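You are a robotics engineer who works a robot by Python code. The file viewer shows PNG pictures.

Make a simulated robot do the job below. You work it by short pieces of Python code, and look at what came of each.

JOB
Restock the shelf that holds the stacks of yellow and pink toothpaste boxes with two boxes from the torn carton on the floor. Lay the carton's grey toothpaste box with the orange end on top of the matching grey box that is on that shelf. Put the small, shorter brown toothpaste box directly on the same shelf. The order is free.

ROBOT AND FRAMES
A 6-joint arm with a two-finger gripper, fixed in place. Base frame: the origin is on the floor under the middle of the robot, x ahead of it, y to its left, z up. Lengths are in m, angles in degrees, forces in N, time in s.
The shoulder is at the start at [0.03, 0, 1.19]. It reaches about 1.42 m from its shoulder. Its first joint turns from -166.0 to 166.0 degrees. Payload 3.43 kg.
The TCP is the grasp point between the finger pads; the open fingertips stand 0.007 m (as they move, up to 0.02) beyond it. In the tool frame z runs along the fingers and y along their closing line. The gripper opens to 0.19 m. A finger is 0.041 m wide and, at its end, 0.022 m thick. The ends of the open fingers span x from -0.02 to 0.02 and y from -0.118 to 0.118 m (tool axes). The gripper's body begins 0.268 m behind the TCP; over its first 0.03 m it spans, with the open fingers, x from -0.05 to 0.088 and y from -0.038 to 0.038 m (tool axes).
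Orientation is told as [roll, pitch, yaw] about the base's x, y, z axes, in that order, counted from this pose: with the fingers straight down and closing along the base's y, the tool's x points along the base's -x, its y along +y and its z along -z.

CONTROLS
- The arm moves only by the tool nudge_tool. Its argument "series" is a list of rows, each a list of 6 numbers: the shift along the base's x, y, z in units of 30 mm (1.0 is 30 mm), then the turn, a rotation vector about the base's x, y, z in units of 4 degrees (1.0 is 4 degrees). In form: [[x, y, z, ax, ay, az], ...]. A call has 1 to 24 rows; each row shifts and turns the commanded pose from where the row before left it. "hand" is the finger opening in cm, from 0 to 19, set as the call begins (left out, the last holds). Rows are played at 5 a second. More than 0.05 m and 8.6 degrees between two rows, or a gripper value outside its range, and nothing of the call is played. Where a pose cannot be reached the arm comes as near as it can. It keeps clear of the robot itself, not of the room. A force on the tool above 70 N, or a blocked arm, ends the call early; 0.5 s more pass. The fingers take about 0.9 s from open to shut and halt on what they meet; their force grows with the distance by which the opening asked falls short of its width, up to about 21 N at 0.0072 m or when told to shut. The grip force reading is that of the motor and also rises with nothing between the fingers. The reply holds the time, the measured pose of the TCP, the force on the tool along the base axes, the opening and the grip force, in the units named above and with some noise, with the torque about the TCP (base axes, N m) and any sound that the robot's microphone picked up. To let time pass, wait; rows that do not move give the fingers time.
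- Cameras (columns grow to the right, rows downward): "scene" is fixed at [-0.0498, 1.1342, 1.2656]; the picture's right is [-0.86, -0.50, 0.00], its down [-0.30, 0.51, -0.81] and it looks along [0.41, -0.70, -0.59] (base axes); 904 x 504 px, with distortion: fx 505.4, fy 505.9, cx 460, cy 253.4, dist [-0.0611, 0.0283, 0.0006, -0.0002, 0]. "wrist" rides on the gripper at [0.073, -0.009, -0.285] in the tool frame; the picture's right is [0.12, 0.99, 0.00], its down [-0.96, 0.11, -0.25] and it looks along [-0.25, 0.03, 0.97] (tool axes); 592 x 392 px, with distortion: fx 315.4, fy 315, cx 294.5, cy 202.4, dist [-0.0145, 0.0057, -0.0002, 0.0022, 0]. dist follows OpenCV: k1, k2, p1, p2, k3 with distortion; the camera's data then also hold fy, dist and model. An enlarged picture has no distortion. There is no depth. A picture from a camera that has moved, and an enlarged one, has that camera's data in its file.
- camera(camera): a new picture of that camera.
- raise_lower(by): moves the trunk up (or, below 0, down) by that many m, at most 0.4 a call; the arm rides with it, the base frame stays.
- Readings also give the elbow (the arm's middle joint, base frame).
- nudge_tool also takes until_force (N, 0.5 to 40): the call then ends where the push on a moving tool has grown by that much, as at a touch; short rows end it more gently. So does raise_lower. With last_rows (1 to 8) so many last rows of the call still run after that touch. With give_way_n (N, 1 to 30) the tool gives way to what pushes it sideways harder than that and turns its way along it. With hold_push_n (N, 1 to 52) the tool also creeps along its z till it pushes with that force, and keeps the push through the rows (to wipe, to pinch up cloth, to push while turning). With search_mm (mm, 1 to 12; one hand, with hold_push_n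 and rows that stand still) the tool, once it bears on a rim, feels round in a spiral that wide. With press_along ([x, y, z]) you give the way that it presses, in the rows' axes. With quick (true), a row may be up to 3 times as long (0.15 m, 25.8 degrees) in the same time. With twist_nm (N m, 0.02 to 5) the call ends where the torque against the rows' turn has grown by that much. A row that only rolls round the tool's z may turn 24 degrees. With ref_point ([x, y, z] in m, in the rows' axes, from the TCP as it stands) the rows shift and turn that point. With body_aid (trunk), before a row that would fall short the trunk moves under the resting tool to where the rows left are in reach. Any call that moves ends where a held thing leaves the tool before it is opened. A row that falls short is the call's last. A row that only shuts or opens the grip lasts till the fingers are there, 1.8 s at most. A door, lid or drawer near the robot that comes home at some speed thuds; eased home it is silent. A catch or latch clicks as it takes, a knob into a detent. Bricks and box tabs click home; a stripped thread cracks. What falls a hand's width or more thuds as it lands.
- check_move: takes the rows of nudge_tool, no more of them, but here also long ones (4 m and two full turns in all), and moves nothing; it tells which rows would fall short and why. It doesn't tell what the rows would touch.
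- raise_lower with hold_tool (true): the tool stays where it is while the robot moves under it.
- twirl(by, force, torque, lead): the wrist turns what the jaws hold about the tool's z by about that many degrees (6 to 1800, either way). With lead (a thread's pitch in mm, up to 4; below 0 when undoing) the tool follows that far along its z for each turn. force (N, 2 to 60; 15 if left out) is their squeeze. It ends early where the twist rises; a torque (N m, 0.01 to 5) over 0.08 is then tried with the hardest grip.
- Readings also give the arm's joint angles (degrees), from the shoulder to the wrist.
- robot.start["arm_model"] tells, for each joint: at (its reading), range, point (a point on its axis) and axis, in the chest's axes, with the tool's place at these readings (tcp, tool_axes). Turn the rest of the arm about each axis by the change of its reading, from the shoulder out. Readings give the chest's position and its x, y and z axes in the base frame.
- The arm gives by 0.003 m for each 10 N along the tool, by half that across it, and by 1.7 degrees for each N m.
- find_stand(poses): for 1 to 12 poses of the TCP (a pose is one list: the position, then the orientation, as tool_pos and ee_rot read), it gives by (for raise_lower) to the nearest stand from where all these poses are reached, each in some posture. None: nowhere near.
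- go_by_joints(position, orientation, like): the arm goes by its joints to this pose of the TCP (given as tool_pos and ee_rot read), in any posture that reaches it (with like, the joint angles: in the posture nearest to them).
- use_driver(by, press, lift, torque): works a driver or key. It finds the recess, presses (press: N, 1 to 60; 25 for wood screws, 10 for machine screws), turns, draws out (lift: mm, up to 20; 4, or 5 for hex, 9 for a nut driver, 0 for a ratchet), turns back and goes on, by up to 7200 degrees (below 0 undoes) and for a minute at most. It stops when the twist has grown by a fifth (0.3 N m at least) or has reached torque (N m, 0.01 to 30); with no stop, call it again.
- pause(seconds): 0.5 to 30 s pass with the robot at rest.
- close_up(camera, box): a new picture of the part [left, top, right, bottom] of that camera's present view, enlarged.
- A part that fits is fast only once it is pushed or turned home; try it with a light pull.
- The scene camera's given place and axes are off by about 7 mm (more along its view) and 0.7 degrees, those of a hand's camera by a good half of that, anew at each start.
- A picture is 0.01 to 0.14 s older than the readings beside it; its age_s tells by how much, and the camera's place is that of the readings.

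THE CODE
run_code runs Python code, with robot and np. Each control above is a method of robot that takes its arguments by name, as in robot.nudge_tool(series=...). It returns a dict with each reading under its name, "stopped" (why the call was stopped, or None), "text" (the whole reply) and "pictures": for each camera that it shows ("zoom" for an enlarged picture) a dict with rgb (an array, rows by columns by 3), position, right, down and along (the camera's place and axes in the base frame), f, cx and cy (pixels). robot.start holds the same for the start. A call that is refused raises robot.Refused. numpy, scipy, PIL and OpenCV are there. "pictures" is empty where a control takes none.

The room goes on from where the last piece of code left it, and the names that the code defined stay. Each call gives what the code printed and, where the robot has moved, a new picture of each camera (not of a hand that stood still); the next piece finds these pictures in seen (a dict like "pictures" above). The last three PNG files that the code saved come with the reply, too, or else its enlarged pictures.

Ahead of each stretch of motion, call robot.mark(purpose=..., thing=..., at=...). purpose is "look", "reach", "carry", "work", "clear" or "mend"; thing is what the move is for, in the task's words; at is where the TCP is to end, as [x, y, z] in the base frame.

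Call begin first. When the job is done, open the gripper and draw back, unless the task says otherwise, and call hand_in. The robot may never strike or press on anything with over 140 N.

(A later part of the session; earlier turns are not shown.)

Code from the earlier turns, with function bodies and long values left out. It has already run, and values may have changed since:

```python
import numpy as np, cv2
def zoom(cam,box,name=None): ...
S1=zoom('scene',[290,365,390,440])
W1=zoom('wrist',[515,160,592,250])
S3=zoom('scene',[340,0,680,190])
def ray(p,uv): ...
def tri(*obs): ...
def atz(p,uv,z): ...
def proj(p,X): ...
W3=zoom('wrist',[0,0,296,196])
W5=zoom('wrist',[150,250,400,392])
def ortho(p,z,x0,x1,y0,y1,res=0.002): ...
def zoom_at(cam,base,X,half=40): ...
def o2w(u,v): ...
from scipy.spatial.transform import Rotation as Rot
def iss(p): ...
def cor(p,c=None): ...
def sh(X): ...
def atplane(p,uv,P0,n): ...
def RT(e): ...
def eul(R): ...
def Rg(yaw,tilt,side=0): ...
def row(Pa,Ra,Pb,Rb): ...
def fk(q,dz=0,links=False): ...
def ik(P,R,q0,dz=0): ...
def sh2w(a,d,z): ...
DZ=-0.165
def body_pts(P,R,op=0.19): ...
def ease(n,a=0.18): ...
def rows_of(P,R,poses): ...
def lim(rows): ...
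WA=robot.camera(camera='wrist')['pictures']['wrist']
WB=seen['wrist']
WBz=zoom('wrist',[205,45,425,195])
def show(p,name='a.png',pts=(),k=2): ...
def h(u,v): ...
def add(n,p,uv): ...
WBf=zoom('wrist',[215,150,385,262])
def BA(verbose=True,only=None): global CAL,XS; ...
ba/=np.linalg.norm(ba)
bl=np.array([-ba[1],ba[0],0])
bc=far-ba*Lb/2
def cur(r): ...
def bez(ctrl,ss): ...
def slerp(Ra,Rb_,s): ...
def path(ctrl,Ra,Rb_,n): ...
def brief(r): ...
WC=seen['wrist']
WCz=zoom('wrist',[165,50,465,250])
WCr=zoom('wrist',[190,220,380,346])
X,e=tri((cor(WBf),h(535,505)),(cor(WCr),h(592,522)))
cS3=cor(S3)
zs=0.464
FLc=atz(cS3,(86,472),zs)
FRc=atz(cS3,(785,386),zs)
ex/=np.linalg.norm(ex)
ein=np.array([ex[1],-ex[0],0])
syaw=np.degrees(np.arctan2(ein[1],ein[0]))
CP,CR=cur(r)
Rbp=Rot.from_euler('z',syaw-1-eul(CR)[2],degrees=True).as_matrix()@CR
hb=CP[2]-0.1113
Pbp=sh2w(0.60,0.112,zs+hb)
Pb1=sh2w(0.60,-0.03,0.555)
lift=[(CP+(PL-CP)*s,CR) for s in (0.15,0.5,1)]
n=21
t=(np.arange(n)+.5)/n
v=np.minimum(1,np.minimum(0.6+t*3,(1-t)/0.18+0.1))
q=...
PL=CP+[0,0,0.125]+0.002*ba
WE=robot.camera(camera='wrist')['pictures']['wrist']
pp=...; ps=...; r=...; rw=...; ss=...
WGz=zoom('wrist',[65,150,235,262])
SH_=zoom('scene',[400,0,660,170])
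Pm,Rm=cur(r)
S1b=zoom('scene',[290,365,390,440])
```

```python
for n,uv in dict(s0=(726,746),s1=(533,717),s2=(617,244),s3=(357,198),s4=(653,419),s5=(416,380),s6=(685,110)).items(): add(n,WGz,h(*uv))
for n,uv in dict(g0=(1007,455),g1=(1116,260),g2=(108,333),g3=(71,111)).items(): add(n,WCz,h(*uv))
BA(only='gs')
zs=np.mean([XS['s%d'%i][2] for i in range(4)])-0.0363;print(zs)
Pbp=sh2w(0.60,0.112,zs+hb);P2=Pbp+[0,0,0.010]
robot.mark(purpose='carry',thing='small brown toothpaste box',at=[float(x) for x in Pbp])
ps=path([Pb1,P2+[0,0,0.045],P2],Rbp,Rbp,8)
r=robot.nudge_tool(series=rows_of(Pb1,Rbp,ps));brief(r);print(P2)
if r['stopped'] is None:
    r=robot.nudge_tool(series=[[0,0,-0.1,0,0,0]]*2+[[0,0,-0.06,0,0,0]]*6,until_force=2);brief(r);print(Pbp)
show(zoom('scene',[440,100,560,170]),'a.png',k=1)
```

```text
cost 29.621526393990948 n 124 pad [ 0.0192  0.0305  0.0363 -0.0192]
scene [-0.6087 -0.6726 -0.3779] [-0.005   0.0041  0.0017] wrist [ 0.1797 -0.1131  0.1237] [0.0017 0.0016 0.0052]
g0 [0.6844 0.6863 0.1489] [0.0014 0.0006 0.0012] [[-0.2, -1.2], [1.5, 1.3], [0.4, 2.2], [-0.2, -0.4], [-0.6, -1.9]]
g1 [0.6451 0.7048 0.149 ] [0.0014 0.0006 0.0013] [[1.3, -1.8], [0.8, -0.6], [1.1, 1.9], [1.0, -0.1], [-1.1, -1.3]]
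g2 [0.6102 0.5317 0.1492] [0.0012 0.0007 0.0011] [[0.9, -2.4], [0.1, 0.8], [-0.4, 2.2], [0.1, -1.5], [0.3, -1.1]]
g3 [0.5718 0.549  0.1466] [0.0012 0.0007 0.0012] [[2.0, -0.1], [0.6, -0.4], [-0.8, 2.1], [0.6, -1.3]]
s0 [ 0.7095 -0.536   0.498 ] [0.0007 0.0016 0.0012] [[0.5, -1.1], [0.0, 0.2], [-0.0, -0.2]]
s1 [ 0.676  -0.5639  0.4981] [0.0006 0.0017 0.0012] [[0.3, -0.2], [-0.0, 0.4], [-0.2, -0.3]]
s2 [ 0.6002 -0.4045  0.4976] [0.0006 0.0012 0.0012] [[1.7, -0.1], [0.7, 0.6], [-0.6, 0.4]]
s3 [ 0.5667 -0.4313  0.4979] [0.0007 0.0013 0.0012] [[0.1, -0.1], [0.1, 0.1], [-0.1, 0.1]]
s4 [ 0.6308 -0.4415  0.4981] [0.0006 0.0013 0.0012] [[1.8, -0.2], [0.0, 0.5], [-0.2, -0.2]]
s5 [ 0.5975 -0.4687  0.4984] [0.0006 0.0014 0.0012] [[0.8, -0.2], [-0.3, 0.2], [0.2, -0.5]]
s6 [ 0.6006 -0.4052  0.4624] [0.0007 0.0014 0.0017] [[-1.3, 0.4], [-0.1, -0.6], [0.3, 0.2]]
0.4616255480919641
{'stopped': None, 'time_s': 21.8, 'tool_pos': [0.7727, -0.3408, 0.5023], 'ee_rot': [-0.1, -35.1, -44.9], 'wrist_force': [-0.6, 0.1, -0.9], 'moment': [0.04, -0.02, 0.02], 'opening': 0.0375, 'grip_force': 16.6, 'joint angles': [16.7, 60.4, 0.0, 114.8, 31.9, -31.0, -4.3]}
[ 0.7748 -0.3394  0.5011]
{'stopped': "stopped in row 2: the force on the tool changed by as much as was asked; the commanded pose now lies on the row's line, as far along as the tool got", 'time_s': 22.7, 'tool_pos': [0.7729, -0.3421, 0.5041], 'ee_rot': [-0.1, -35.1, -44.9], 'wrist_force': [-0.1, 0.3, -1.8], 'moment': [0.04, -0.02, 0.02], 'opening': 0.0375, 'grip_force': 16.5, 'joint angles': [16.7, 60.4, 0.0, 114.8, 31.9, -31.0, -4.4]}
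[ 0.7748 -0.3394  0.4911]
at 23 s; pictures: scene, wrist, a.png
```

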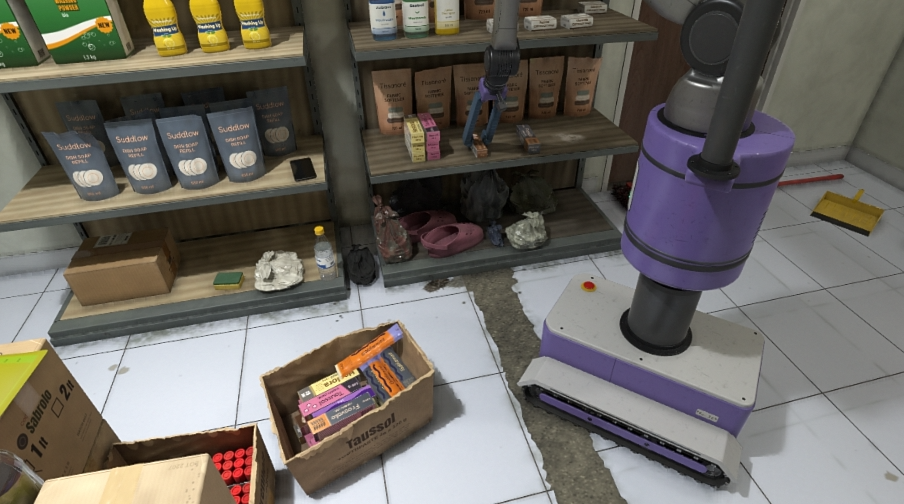

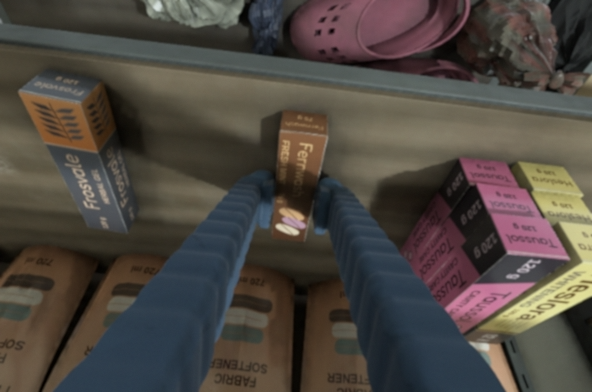

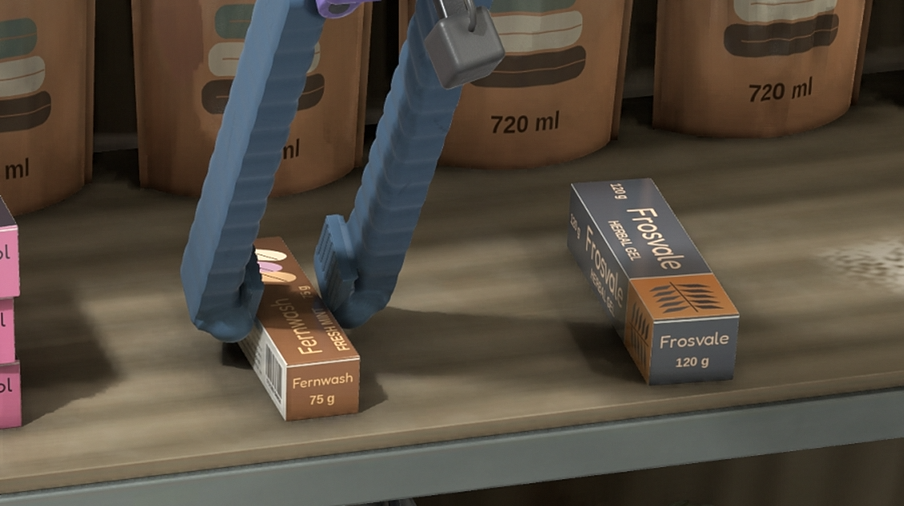

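```python
WH=zoom('wrist',[195,100,415,250]);SI=zoom('scene',[455,125,510,162]);show(WH,'a.png');show(SI,'b.png',k=1)
WHs=zoom('wrist',[0,60,270,240]);show(WHs,'c.png',[XS['s%d'%i] for i in range(7)])
```

```text
at 23 s; pictures: a.png, b.png, c.png
```

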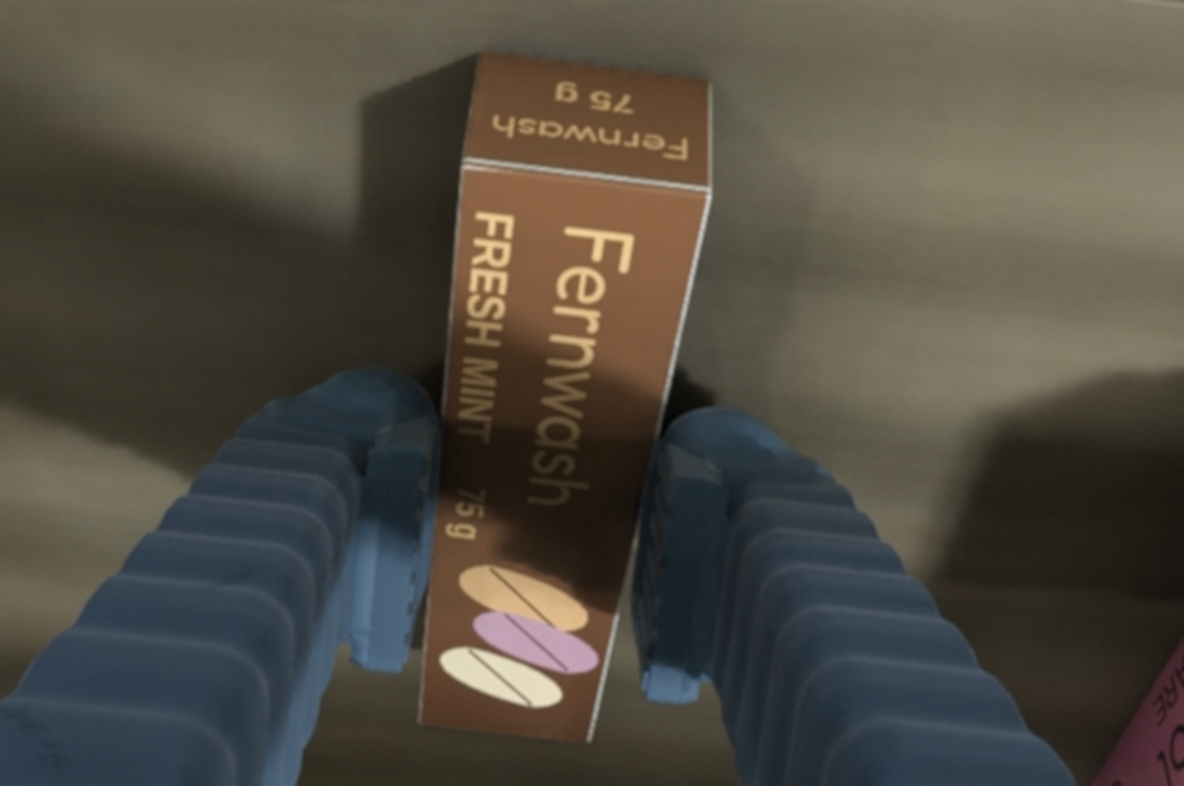

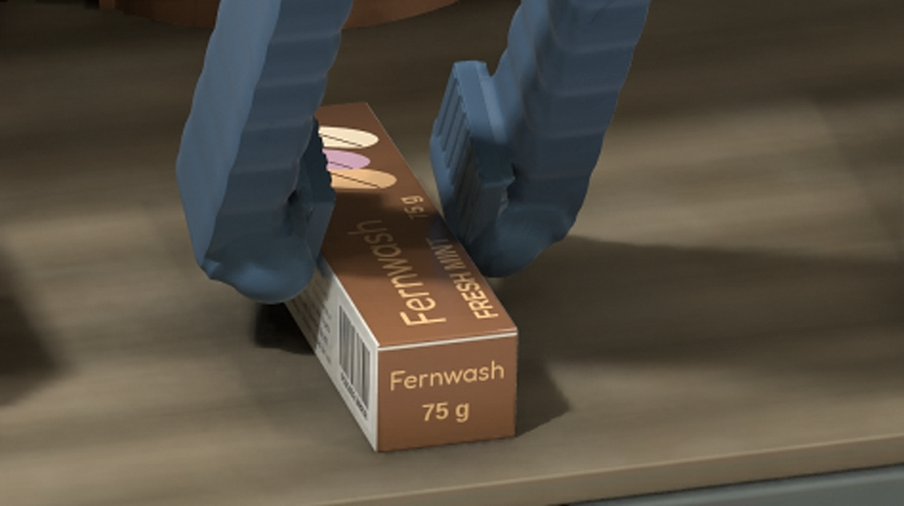

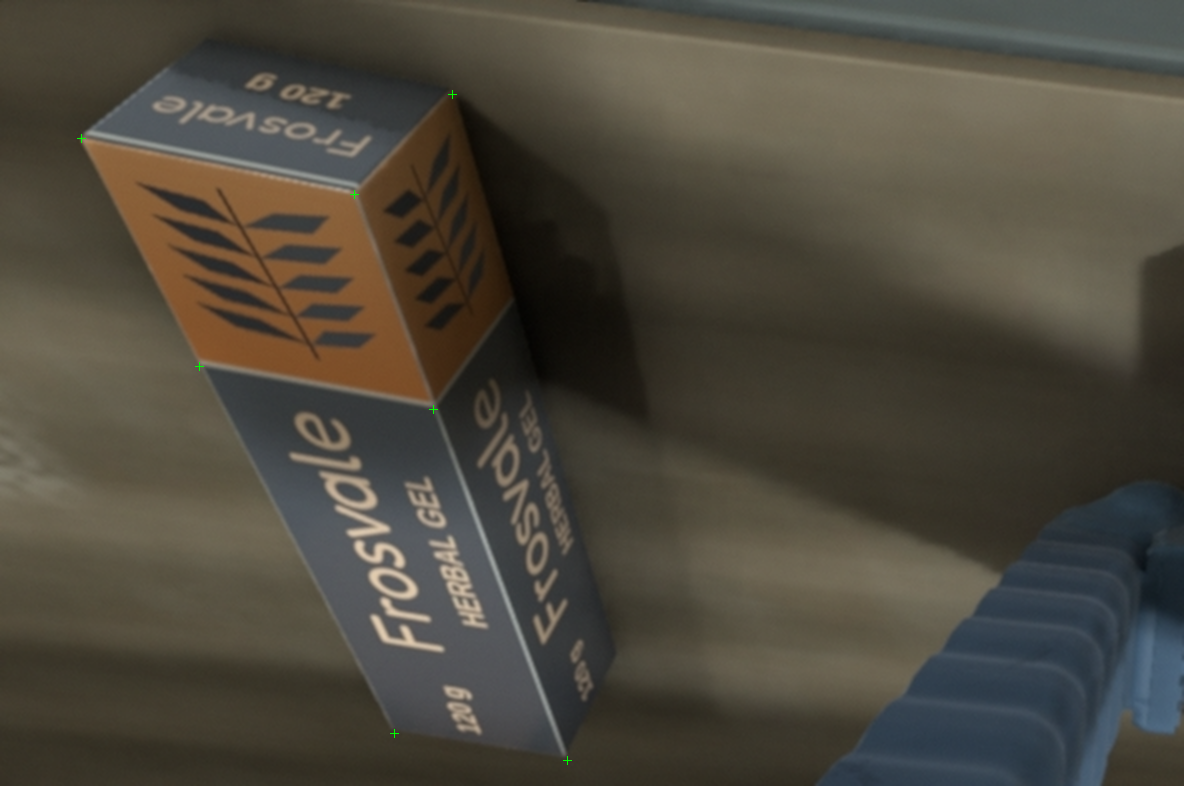

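```python
for a,b in [((379,349),(709,192)),((517,333),(463,163)),((377,451),(709,81)),((514,436),(481,53)),((367,102),(419,722))]:
    X,e=tri((cor(SI),a),(cor(WH),h(*b)));print(X,sh(X),np.round(e,4))
print(r['text'])
```

```text
[ 0.7372 -0.2789  0.4906] [0.6173 0.043  0.4882] [0.0004 0.0004]
[ 0.7111 -0.305   0.4908] [0.5804 0.0423 0.4885] [0.0005 0.0005]
[ 0.737  -0.2787  0.4621] [0.6173 0.0426 0.4597] [0.0005 0.0005]
[ 0.7108 -0.3047  0.462 ] [0.5804 0.0419 0.4596] [0.0005 0.0005]
[ 0.815  -0.4099  0.4913] [0.5774 0.1899 0.4889] [0.0005 0.0005]
time_s: 22.7
tool_pos: [0.7729, -0.3421, 0.5041]
ee_rot: [-0.1, -35.1, -44.9]
wrist_force: [-0.1, 0.3, -1.8]
moment: [0.04, -0.02, 0.02]
opening: 0.0375
grip_force: 16.5
joint angles: [16.7, 60.4, 0.0, 114.8, 31.9, -31.0, -4.4]
elbow: [0.526, -0.149, 1.2706]
joints allow a turn about the tool's z of: [170.0, -170.0]
trunk travel left (down, up): [-0.004, 0.436]
chest position: [0.0013, 0.0006, 1.0251]
chest axes: [[1.0, 0.0, -0.0011], [0.0, 1.0, 0.0001], [0.0011, -0.0001, 1.0]]
stopped in row 2: the force on the tool changed by as much as was asked; the commanded pose now lies on the row's line, as far along as the tool got
at 23 s; pictures: none, as the robot has not moved
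```

```python
gc=np.mean([XS['g%d'%i] for i in range(4)],0);ga=(XS['g0']+XS['g1']-XS['g2']-XS['g3'])/2;ga[2]=0;ga/=np.linalg.norm(ga);gyaw=np.degrees(np.arctan2(ga[1],ga[0]));gl=np.array([-ga[1],ga[0],0]);print(gc,gyaw)
def G(X): d=X-gc;return np.array([d@ga,d@gl,X[2]])
for z in (0.18,0.2,0.22):
    print(z,[G(atz(cor(S1b),uv,z)) for uv in [(400,465),(520,395),(620,335),(760,250)]],[G(atz(cor(WC),uv,z)) for uv in [(440,43),(300,27),(150,24)]],G(atz(cor(WB),(300,17),z)))
show(WC,'a.png',[gc+ga*a+gl*l+[0,0,0.113-gc[2]] for a in (-.03,0,.03) for l in (-.053,-.031,.031,.053,.07)])
show(WB,'b.png',[gc+ga*a+gl*l+[0,0,0.113-gc[2]] for a in (-.03,0,.03) for l in (-.053,-.031,.031,.053,.07)])
for n in ['v0','v1','p0']:print(n,G(XS[n]))
X,e=tri((cor(WCz),h(979,104)),(cor(WBz),h(922,48)));print('pink near',G(X),e)
show(WA,'c.png')
```

```text
[0.6279 0.618  0.1484] 64.58688082306848
0.18 [array([0.05  , 0.0703, 0.18  ]), array([0.0016, 0.0673, 0.18  ]), array([-0.0405,  0.0641,  0.18  ]), array([-0.1021,  0.059 ,  0.18  ])] [array([0.0481, 0.0743, 0.18  ]), array([-0.0154,  0.0724,  0.18  ]), array([-0.0841,  0.0646,  0.18  ])] [-0.0235  0.0752  0.18  ]
0.2 [array([0.0524, 0.0844, 0.2   ]), array([0.0049, 0.0815, 0.2   ]), array([-0.0364,  0.0783,  0.2   ]), array([-0.0969,  0.0733,  0.2   ])] [array([0.0399, 0.0813, 0.2   ]), array([-0.0152,  0.0796,  0.2   ]), array([-0.0748,  0.0728,  0.2   ])] [-0.0232  0.082   0.2   ]
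0.22 [array([0.0548, 0.0985, 0.22  ]), array([0.0082, 0.0956, 0.22  ]), array([-0.0323,  0.0925,  0.22  ]), array([-0.0916,  0.0876,  0.22  ])] [array([0.0318, 0.0882, 0.22  ]), array([-0.0149,  0.0868,  0.22  ]), array([-0.0655,  0.0811,  0.22  ])] [-0.023   0.0887  0.22  ]
v0 [ 0.0641 -0.0681  0.1096]
v1 [-0.1092 -0.0277  0.1119]
p0 [ 0.0833 -0.069   0.1119]
pink near [0.0666 0.0288 0.1155] [0.00027914717978100165, 0.00027914717978085566]
at 23 s; pictures: a.png, b.png, c.png
```

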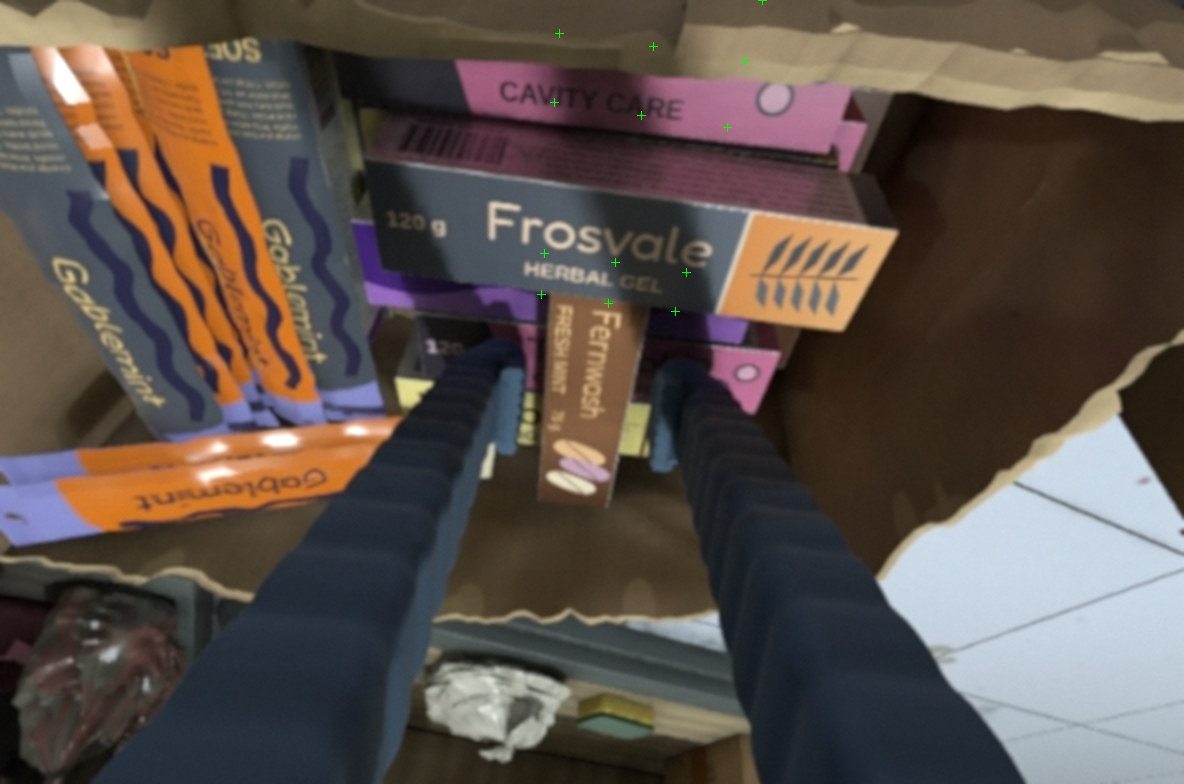

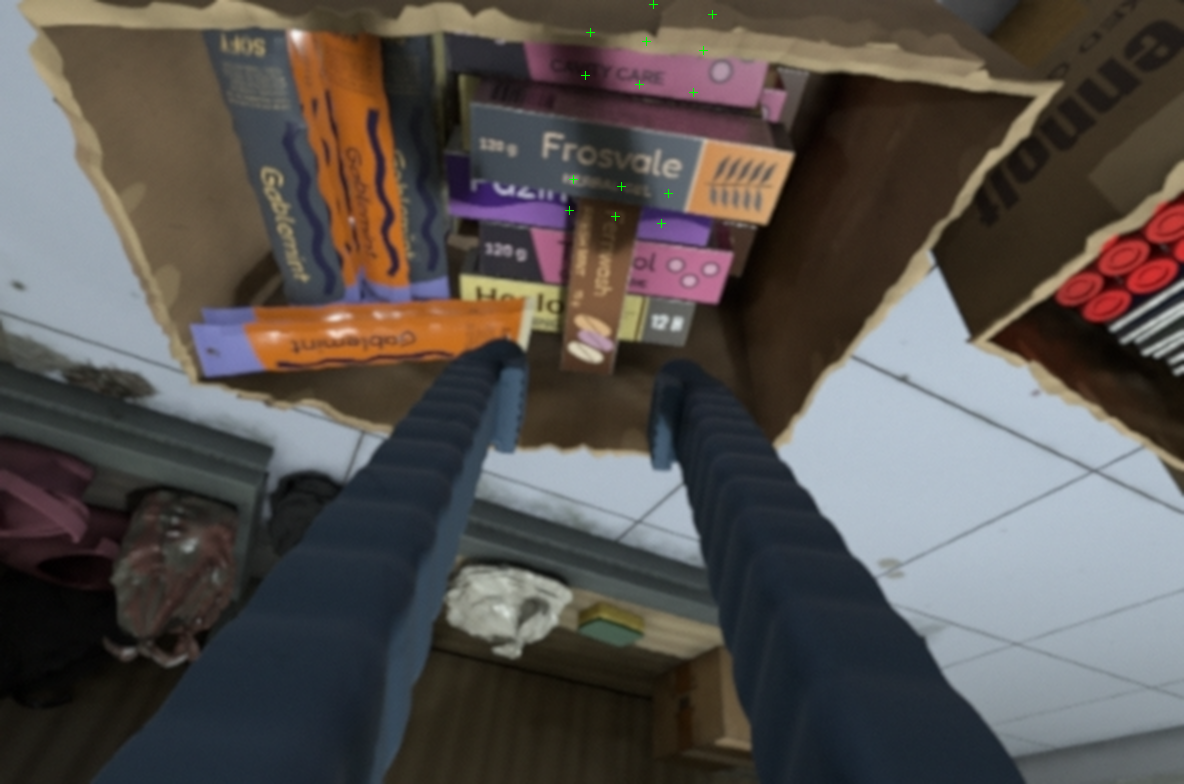

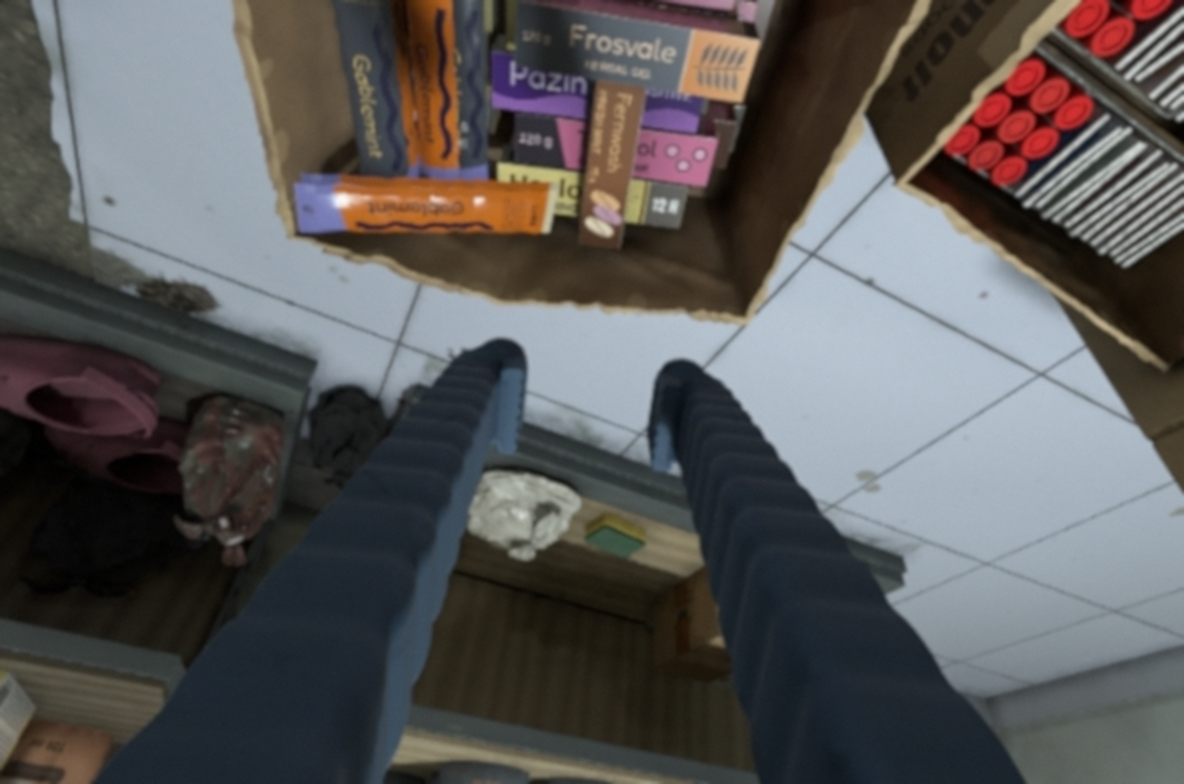

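```python
CP,CR=cur(r)
Rgp=Rg(gyaw,37);Pgg=gc.copy();Pgg[2]=0.139
Pgpre=Pgg-0.03*ga+[0,0,0.115]
Pout=CP-0.06*ein+[0,0,0.05]
outp=[(CP+(Pout-CP)*s,CR) for s in (0.15,0.5,1)]
n=21;t=(np.arange(n)+.5)/n;v=np.minimum(1,np.minimum(0.9+t*3,(1-t)/0.14+0.1));ss=np.cumsum(v)/v.sum()
pp=bez([Pout,Pout-0.12*ein+[0,0,0.06],Pgpre-0.14*ga+[0.06,0,0.22],Pgpre],ss)
ps=outp+[(p,slerp(CR,Rgp,(s-0.03)/0.9)) for p,s in zip(pp,ss)]
rw=rows_of(CP,CR,ps);print(lim(rw))
q=np.array(r['joint angles'])
for p,R in ps:
    q,c=ik(p,R,q,DZ);B=body_pts(p,R,0.08);print(p,sh(p)[:2],q.round(0),max(sh(b)[1] for b in B[4:]).round(3))
print(robot.check_move(series=rw)['text'])
```

```text
(np.float64(0.0499), np.float64(6.15))
[ 0.7664 -0.3358  0.5116] [0.5968 0.1035] [ 16.  60.   0. 116.  32. -31.  -4.] -0.001
[ 0.7514 -0.3212  0.5291] [0.5968 0.0825] [ 15.  57.   0. 120.  32. -32.  -3.] -0.022
[ 0.7298 -0.3004  0.5541] [0.5968 0.0525] [ 14.  54.   0. 124.  33. -34.  -2.] -0.052
[ 0.7063 -0.2603  0.566 ] [0.6092 0.0078] [ 11.  53.   0. 129.  30. -37.   2.] -0.096
[ 0.691  -0.2128  0.568 ] [ 0.6326 -0.0362] [  8.  52.   0. 134.  24. -41.   5.] -0.133
[ 0.6796 -0.1643  0.5654] [ 0.6596 -0.0782] [  6.  53.   0. 138.  20. -45.   7.] -0.167
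[ 0.6704 -0.1155  0.5602] [ 0.6882 -0.1187] [  2.  54.   0. 141.  16. -49.   8.] -0.198
[ 0.6626 -0.0667  0.5529] [ 0.7179 -0.1583] [ -1.  55.   0. 143.  13. -53.   8.] -0.227
[ 0.656  -0.018   0.5441] [ 0.7482 -0.1969] [ -5.  57.   0. 144.  11. -56.   7.] -0.255
[0.6501 0.0305 0.5339] [ 0.779  -0.2349] [ -8.  59.   0. 145.   9. -59.   7.] -0.281
[0.6449 0.0788 0.5224] [ 0.8101 -0.2723] [-12.  60.   0. 144.   7. -60.   6.] -0.306
[0.6403 0.1269 0.5097] [ 0.8413 -0.309 ] [-15.  62.   0. 143.   5. -61.   5.] -0.33
[0.6361 0.1746 0.4957] [ 0.8728 -0.3452] [-18.  64.   0. 142.   3. -62.   3.] -0.353
[0.6324 0.222  0.4804] [ 0.9042 -0.3809] [-21.  65.   0. 140.   1. -61.   1.] -0.376
[0.629  0.269  0.4638] [ 0.9356 -0.416 ] [-24.  67.   0. 137.  -1. -60.  -0.] -0.398
[0.626  0.3154 0.4457] [ 0.9669 -0.4504] [-26.  68.   0. 134.  -4. -58.  -2.] -0.419
[0.6233 0.3612 0.4259] [ 0.9979 -0.4842] [-28.  70.   0. 130.  -7. -56.  -3.] -0.44
[0.621  0.4061 0.4042] [ 1.0285 -0.5171] [-30.  72.   0. 125. -10. -53.  -5.] -0.461
[0.619  0.4498 0.3801] [ 1.0585 -0.549 ] [-31.  74.   0. 120. -14. -50.  -5.] -0.468
[0.6173 0.4918 0.3533] [ 1.0875 -0.5794] [-33.  76.   0. 114. -19. -47.  -5.] -0.465
[0.616  0.5314 0.3228] [ 1.1151 -0.6078] [-34.  79.   0. 107. -25. -43.  -5.] -0.462
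[0.6153 0.5651 0.2896] [ 1.1388 -0.6319] [-35.  83.   0. 101. -27. -40.  -3.] -0.473
[0.615  0.5837 0.2654] [ 1.152 -0.645] [-37.  85.   0.  97. -26. -39.  -2.] -0.486
[0.615  0.5909 0.254 ] [ 1.1571 -0.65  ] [-37.  86.   0.  96. -26. -39.  -1.] -0.491
every row is in reach
at 23 s; pictures: scene, wrist
```

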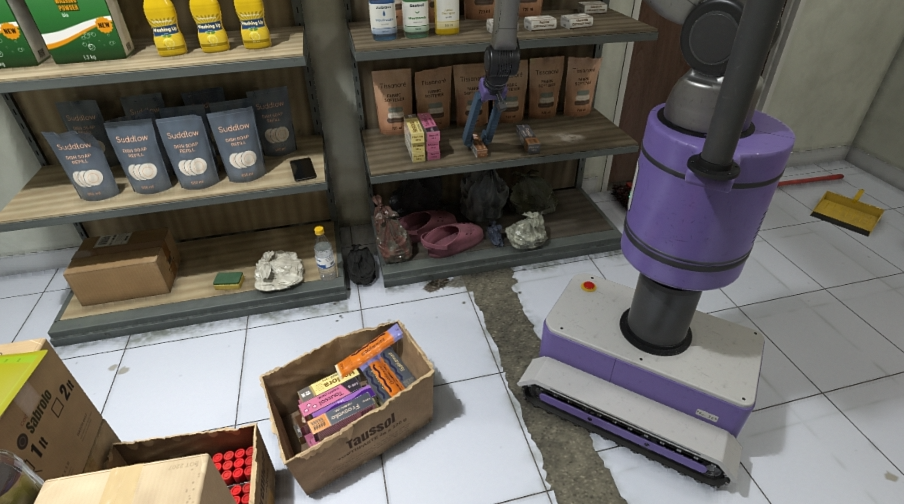

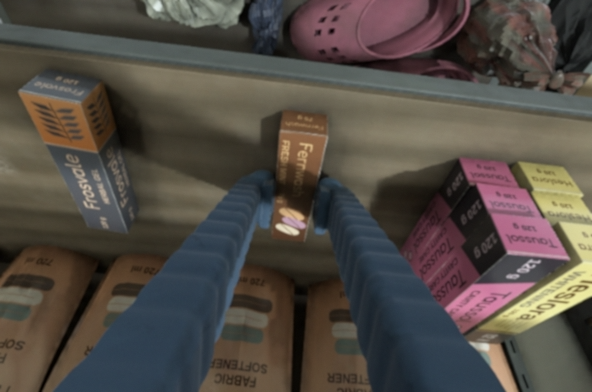

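```python
Pout=CP-0.09*ein+[0,0,0.055]
robot.mark(purpose='clear',thing='small brown toothpaste box',at=[float(x) for x in Pout])
outp=[(p,CR) for p in bez([CP,CP-0.025*ein+[0,0,0.045],Pout],(0.1,0.33,0.66,1))]
r=robot.nudge_tool(series=[[0]*6]+rows_of(CP,CR,outp),hand=5.8);brief(r)
if r['stopped'] is None:
    robot.mark(purpose='reach',thing='grey toothpaste box with the orange end',at=[float(x) for x in Pgg])
    ss=ease(24,0.12)
    pp=bez([Pout,Pout-0.12*ein+[0.02,0.02,0.02],Pgpre-0.14*ga+[0.12,0,0.22],Pgpre],ss)
    rw=rows_of(Pout,CR,[(p,slerp(CR,Rgp,(s-0.02)/0.95)) for p,s in zip(pp,ss)]);print(lim(rw))
    ck=robot.check_move(series=rw)['text'];print(ck)
    if ck.startswith('every'):
        r=robot.nudge_tool(series=rw);brief(r);print(Pgpre,eul(Rgp))
        WJ=zoom('wrist',[170,30,450,216]);show(WJ,'a.png',[XS['g%d'%i] for i in range(4)])
        show(zoom('scene',[280,310,440,460]),'b.png',k=1)
```

```text
{'stopped': None, 'time_s': 24.7, 'tool_pos': [0.7099, -0.2779, 0.5575], 'ee_rot': [0.2, -34.9, -44.9], 'wrist_force': [-0.6, 1.0, -0.1], 'moment': [-0.03, -0.02, 0.0], 'opening': 0.0576, 'grip_force': 0.1, 'joint angles': [12.2, 53.4, 0.0, 127.6, 31.5, -35.8, 1.3]}
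(np.float64(0.044), np.float64(5.31))
every row is in reach
{'stopped': None, 'time_s': 30.0, 'tool_pos': [0.6165, 0.5943, 0.2519], 'ee_rot': [0.3, -36.8, 64.7], 'wrist_force': [0.2, -0.3, -0.1], 'moment': [0.01, 0.01, -0.07], 'opening': 0.0576, 'grip_force': 0.0, 'joint angles': [-37.4, 86.5, 0.0, 94.8, -26.9, -38.1, -0.7]}
[0.615  0.5909 0.254 ] [  0.     -37.      64.5869]
at 30 s; pictures: scene, wrist, a.png, b.png
```

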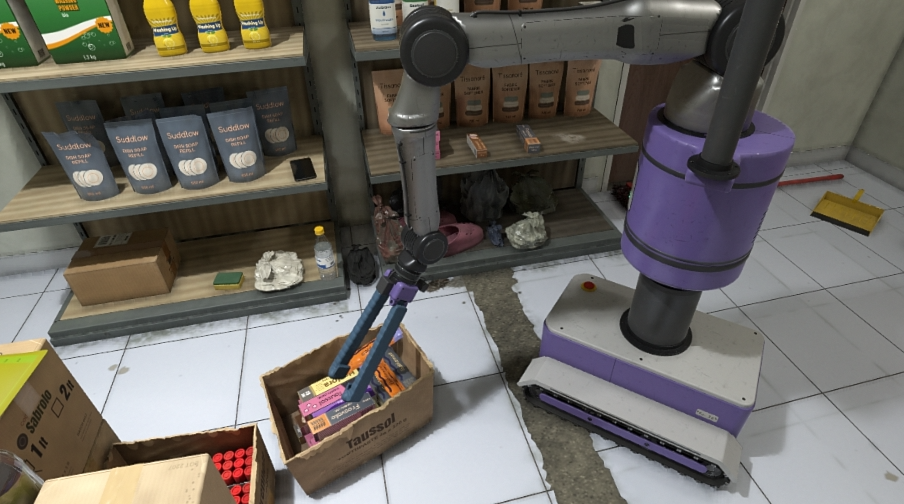

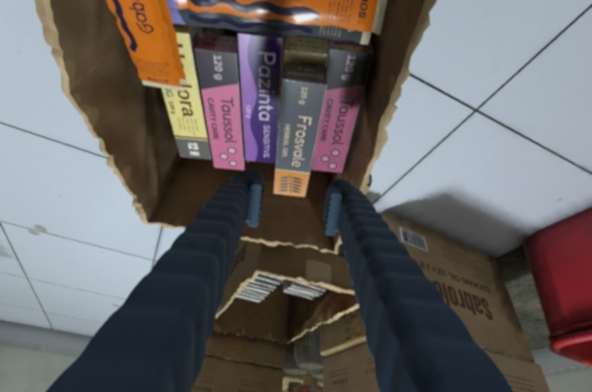

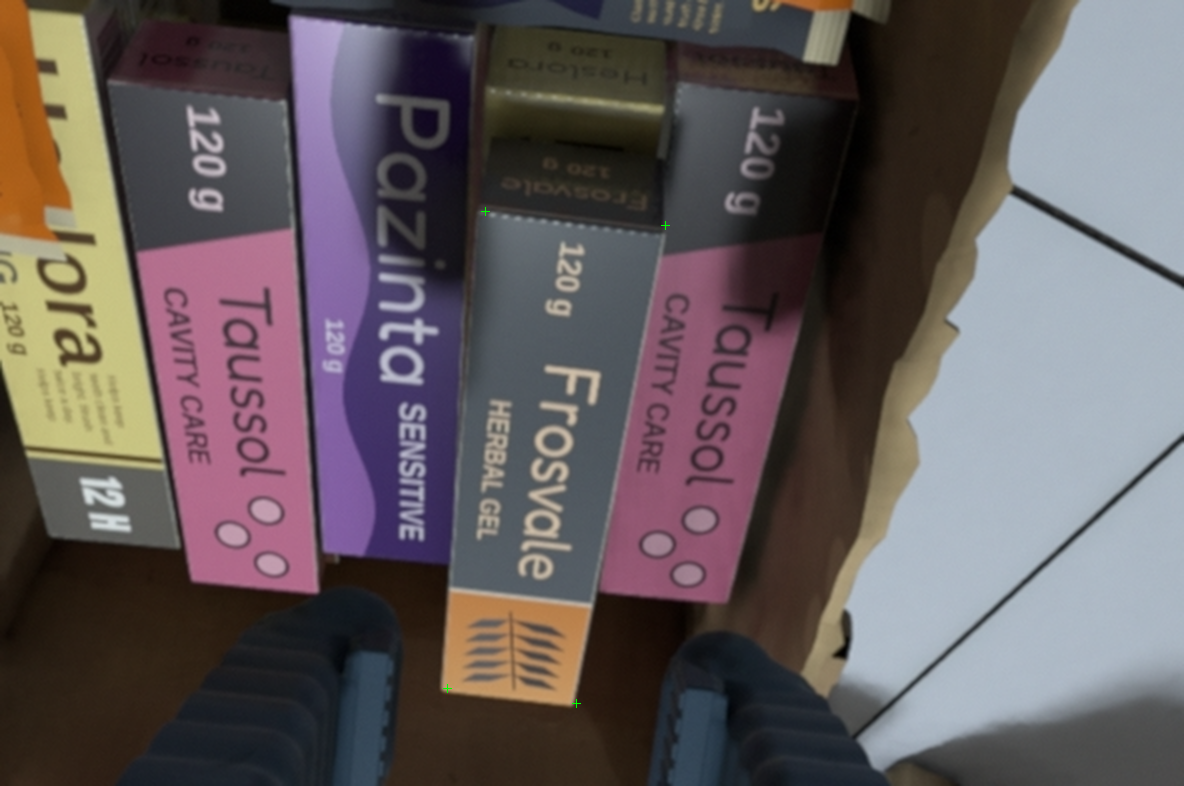

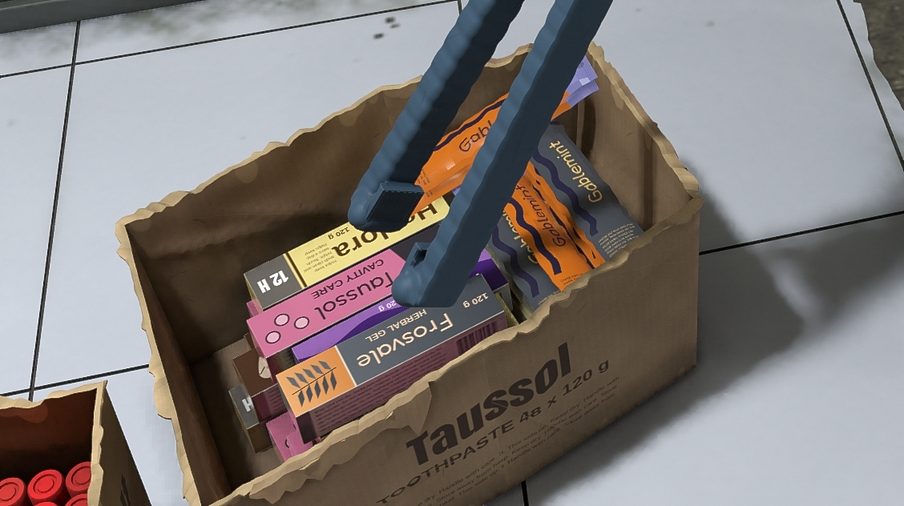

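```python
cJ=cor(WJ);Pm,Rm=cur(r)
print([G(atz(cJ,h(*uv),0.148)) for uv in [(441,690),(574,706),(481,210),(665,234)]])
print([G(atz(cJ,h(*uv),0.198)) for uv in [(885,380),(945,240),(1000,120),(850,560)]])
c=cor(seen['wrist'])
for uv,zt in [((220,187),-0.025),((365,197),-0.025),((185,230),-0.07)]:
    print(Rm.T@(atplane(c,uv,Pm+Rm@np.array([0.018,0,0]),Rm[:,0])-Pm))
print('pink',G(tri((cor(WCz),h(979,104)),(cor(WBz),h(922,48)),(cJ,h(598,594)))[0]),tri((cor(W1),(551,103)),(cJ,h(727,603))))
print('purple',tri((cor(WBz),h(790,409)),(cJ,h(324,554)),(cor(S1),(265,327))))
print('yellow',tri((cor(W1),(276,89)),(cJ,h(484,88))))
```

```text
[array([ 0.0884, -0.0237,  0.148 ]), array([0.0888, 0.0212, 0.148 ]), array([-0.085 , -0.0222,  0.148 ]), array([-0.0848,  0.0212,  0.148 ])]
[array([-0.0869,  0.0677,  0.198 ]), array([-0.1195,  0.0693,  0.198 ]), array([-0.1431,  0.071 ,  0.198 ]), array([-0.0357,  0.0751,  0.198 ])]
[ 0.018  -0.0547 -0.0557]
[ 0.018   0.057  -0.0321]
[ 0.018  -0.0487 -0.1487]
pink [0.068  0.0268 0.113 ] (array([0.5899, 0.6893, 0.1314]), [0.0005737928830841135, 0.0005737928830841359])
purple (array([0.7153, 0.6471, 0.1134]), [0.0013627662828090146, 0.0020174684649144374, 0.0006915956121504935])
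yellow (array([0.6049, 0.5148, 0.1223]), [0.0022260723931357856, 0.002226072393135908])
at 30 s; pictures: none, as the robot has not moved
```

```python
Pgg=gc+0.001*ga-0.0008*gl;Pgg[2]=0.1375
CP,CR=cur(r);P1=Pgg+[0,0,0.012]
robot.mark(purpose='reach',thing='grey toothpaste box with the orange end',at=[float(x) for x in Pgg])
r=robot.nudge_tool(series=rows_of(CP,CR,path([CP,P1+[0,0,0.06],P1],CR,Rgp,7)));brief(r);print(P1,G(cur(r)[0]))
if r['stopped'] is None:
    CP,CR=cur(r);d=Pgg-CP;d[:2]*=0.4
    r=robot.nudge_tool(series=[list(map(float,d*w/0.03))+[0,0,0] for w in (.35,.3,.2,.15)],until_force=3);brief(r);print(Pgg,G(cur(r)[0]))
WK=zoom('wrist',[175,95,415,255]);show(WK,'a.png',[XS['g%d'%i] for i in range(4)])
show(zoom('scene',[290,365,390,440]),'b.png',k=1)
```

```text
{'stopped': None, 'time_s': 31.8, 'tool_pos': [0.6268, 0.6173, 0.1506], 'ee_rot': [0.3, -37.0, 64.3], 'wrist_force': [0.1, 0.6, -1.0], 'moment': [0.02, 0.0, 0.03], 'opening': 0.0576, 'grip_force': 0.0, 'joint angles': [-38.6, 97.4, 0.0, 79.6, -28.0, -34.4, 2.6]}
[0.629  0.6185 0.1495] [-0.0011  0.0007  0.1506]
{'stopped': "stopped in row 4: the force on the tool changed by as much as was asked; the commanded pose now lies on the row's line, as far along as the tool got", 'time_s': 33.2, 'tool_pos': [0.627, 0.6187, 0.1386], 'ee_rot': [0.2, -37.1, 64.4], 'wrist_force': [0.2, 0.1, 0.2], 'moment': [0.0, 0.02, 0.01], 'opening': 0.0576, 'grip_force': 0.1, 'joint angles': [-38.6, 98.6, 0.0, 77.9, -28.2, -34.0, 2.9]}
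[0.629  0.6185 0.1375] [0.0003 0.0011 0.1386]
at 33 s; pictures: scene, wrist, a.png, b.png
```

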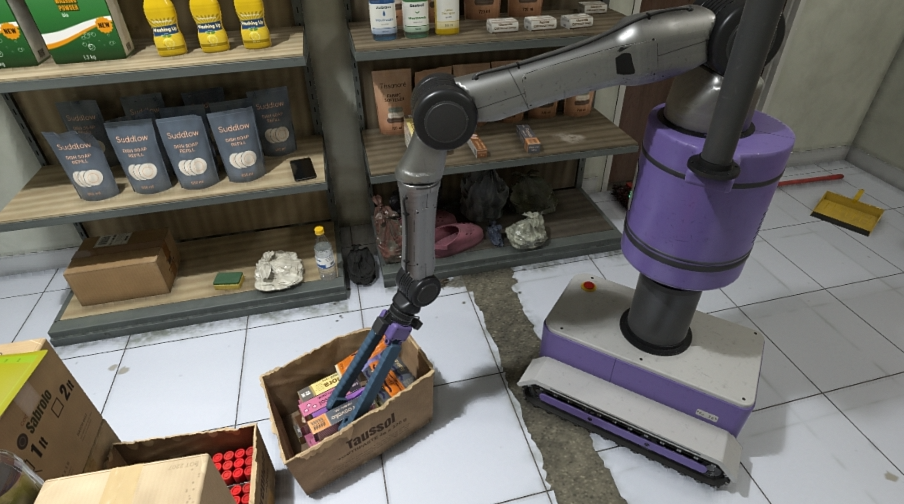

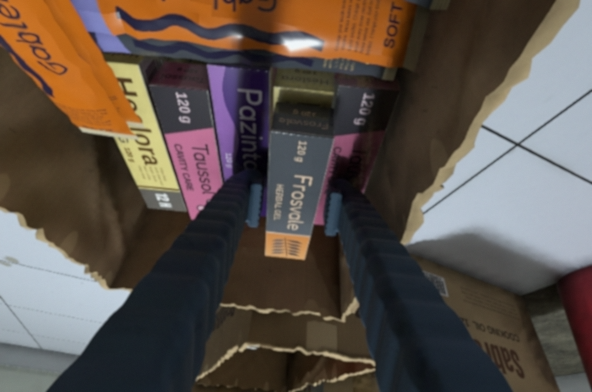

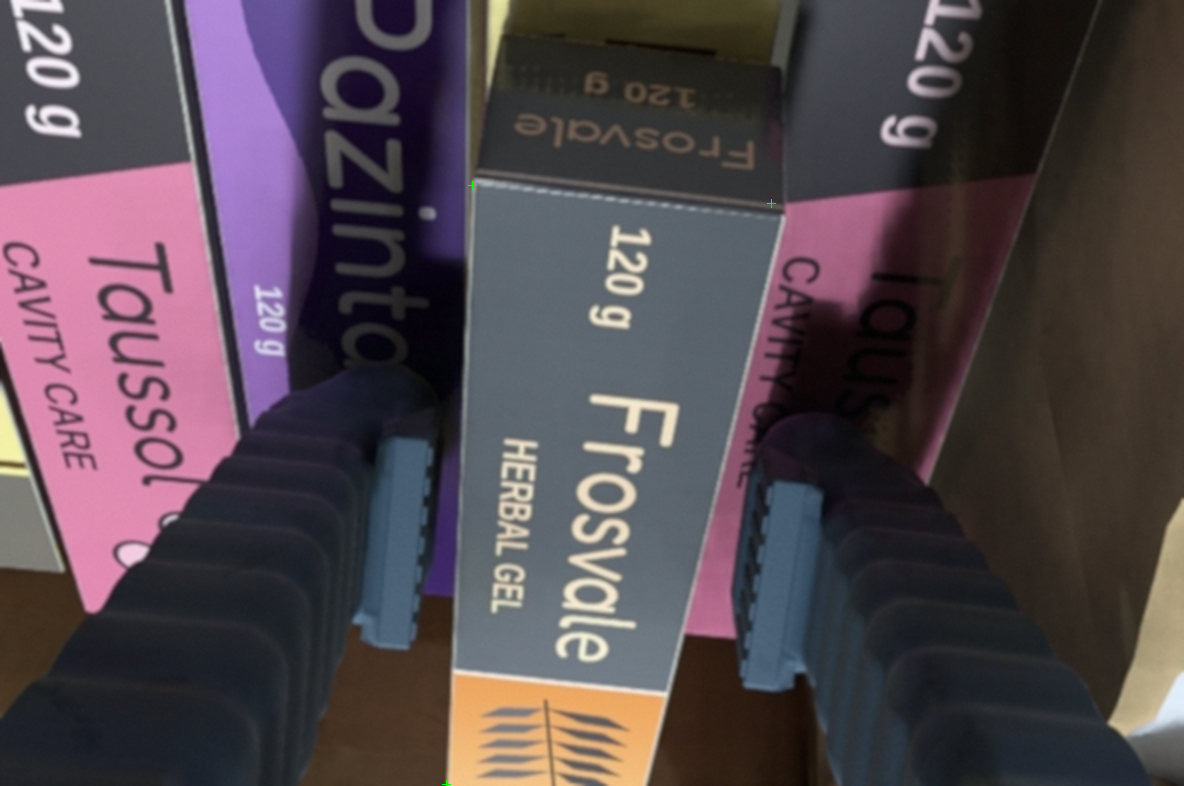

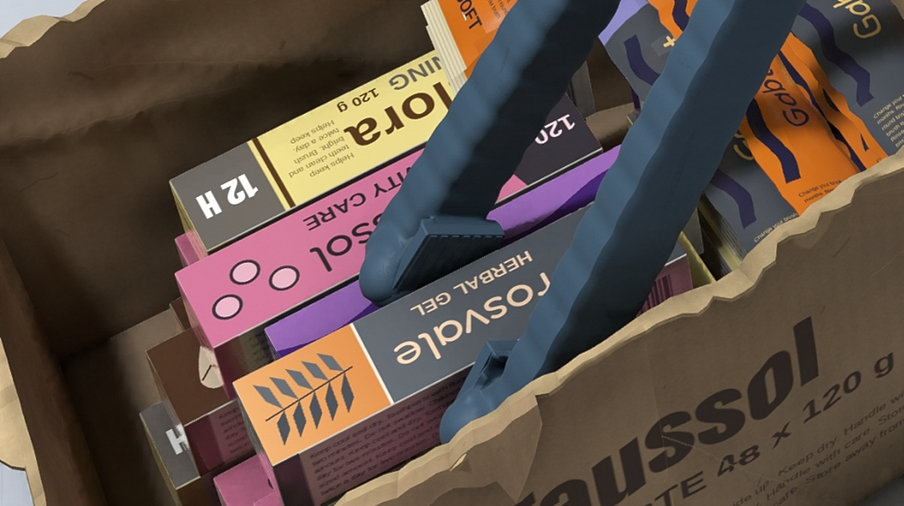

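```python
sc=np.mean([XS['s%d'%i] for i in range(4)],0);sa=(XS['s0']+XS['s1']-XS['s2']-XS['s3'])/2;sa[2]=0;sa/=np.linalg.norm(sa);tyaw=np.degrees(np.arctan2(sa[1],sa[0]));sl=np.array([-sa[1],sa[0],0]);print(sc,tyaw)
r=robot.nudge_tool(series=[[0]*6],hand=0);brief(r)
CP,CR=cur(r);PgG,RgG=CP,CR
WM=zoom('wrist',[155,85,435,272]);show(WM,'a.png')
if r['stopped'] is None and r['opening']>0.038:
    Pgp=sc+[0,0,0.026]
    robot.mark(purpose='carry',thing='grey toothpaste box with the orange end',at=[float(x) for x in Pgp])
    r=robot.nudge_tool(series=rows_of(CP,CR,[(CP+[0,0,z],CR) for z in (0.006,0.02,0.045,0.08,0.115,0.145)]));brief(r)
    WN=zoom('wrist',[155,85,435,272]);show(WN,'b.png')
    SN=zoom('scene',[285,340,385,415]);show(SN,'c.png',k=1)
```

```text
[ 0.6381 -0.4839  0.4979] -50.40075719803381
{'stopped': None, 'time_s': 34.2, 'tool_pos': [0.6268, 0.6183, 0.1388], 'ee_rot': [0.2, -37.1, 64.4], 'wrist_force': [0.8, 0.3, 1.7], 'moment': [0.0, -0.01, 0.03], 'opening': 0.0438, 'grip_force': 20.9, 'joint angles': [-38.6, 98.5, 0.0, 78.0, -28.2, -34.0, 2.9]}
{'stopped': None, 'time_s': 36.0, 'tool_pos': [0.6276, 0.6184, 0.283], 'ee_rot': [0.2, -37.0, 64.4], 'wrist_force': [0.1, 0.3, -1.2], 'moment': [-0.04, -0.03, 0.0], 'opening': 0.0438, 'grip_force': 20.7, 'joint angles': [-38.6, 83.7, 0.0, 94.8, -26.9, -35.7, 1.3]}
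at 36 s; pictures: scene, wrist, a.png, b.png, c.png
```

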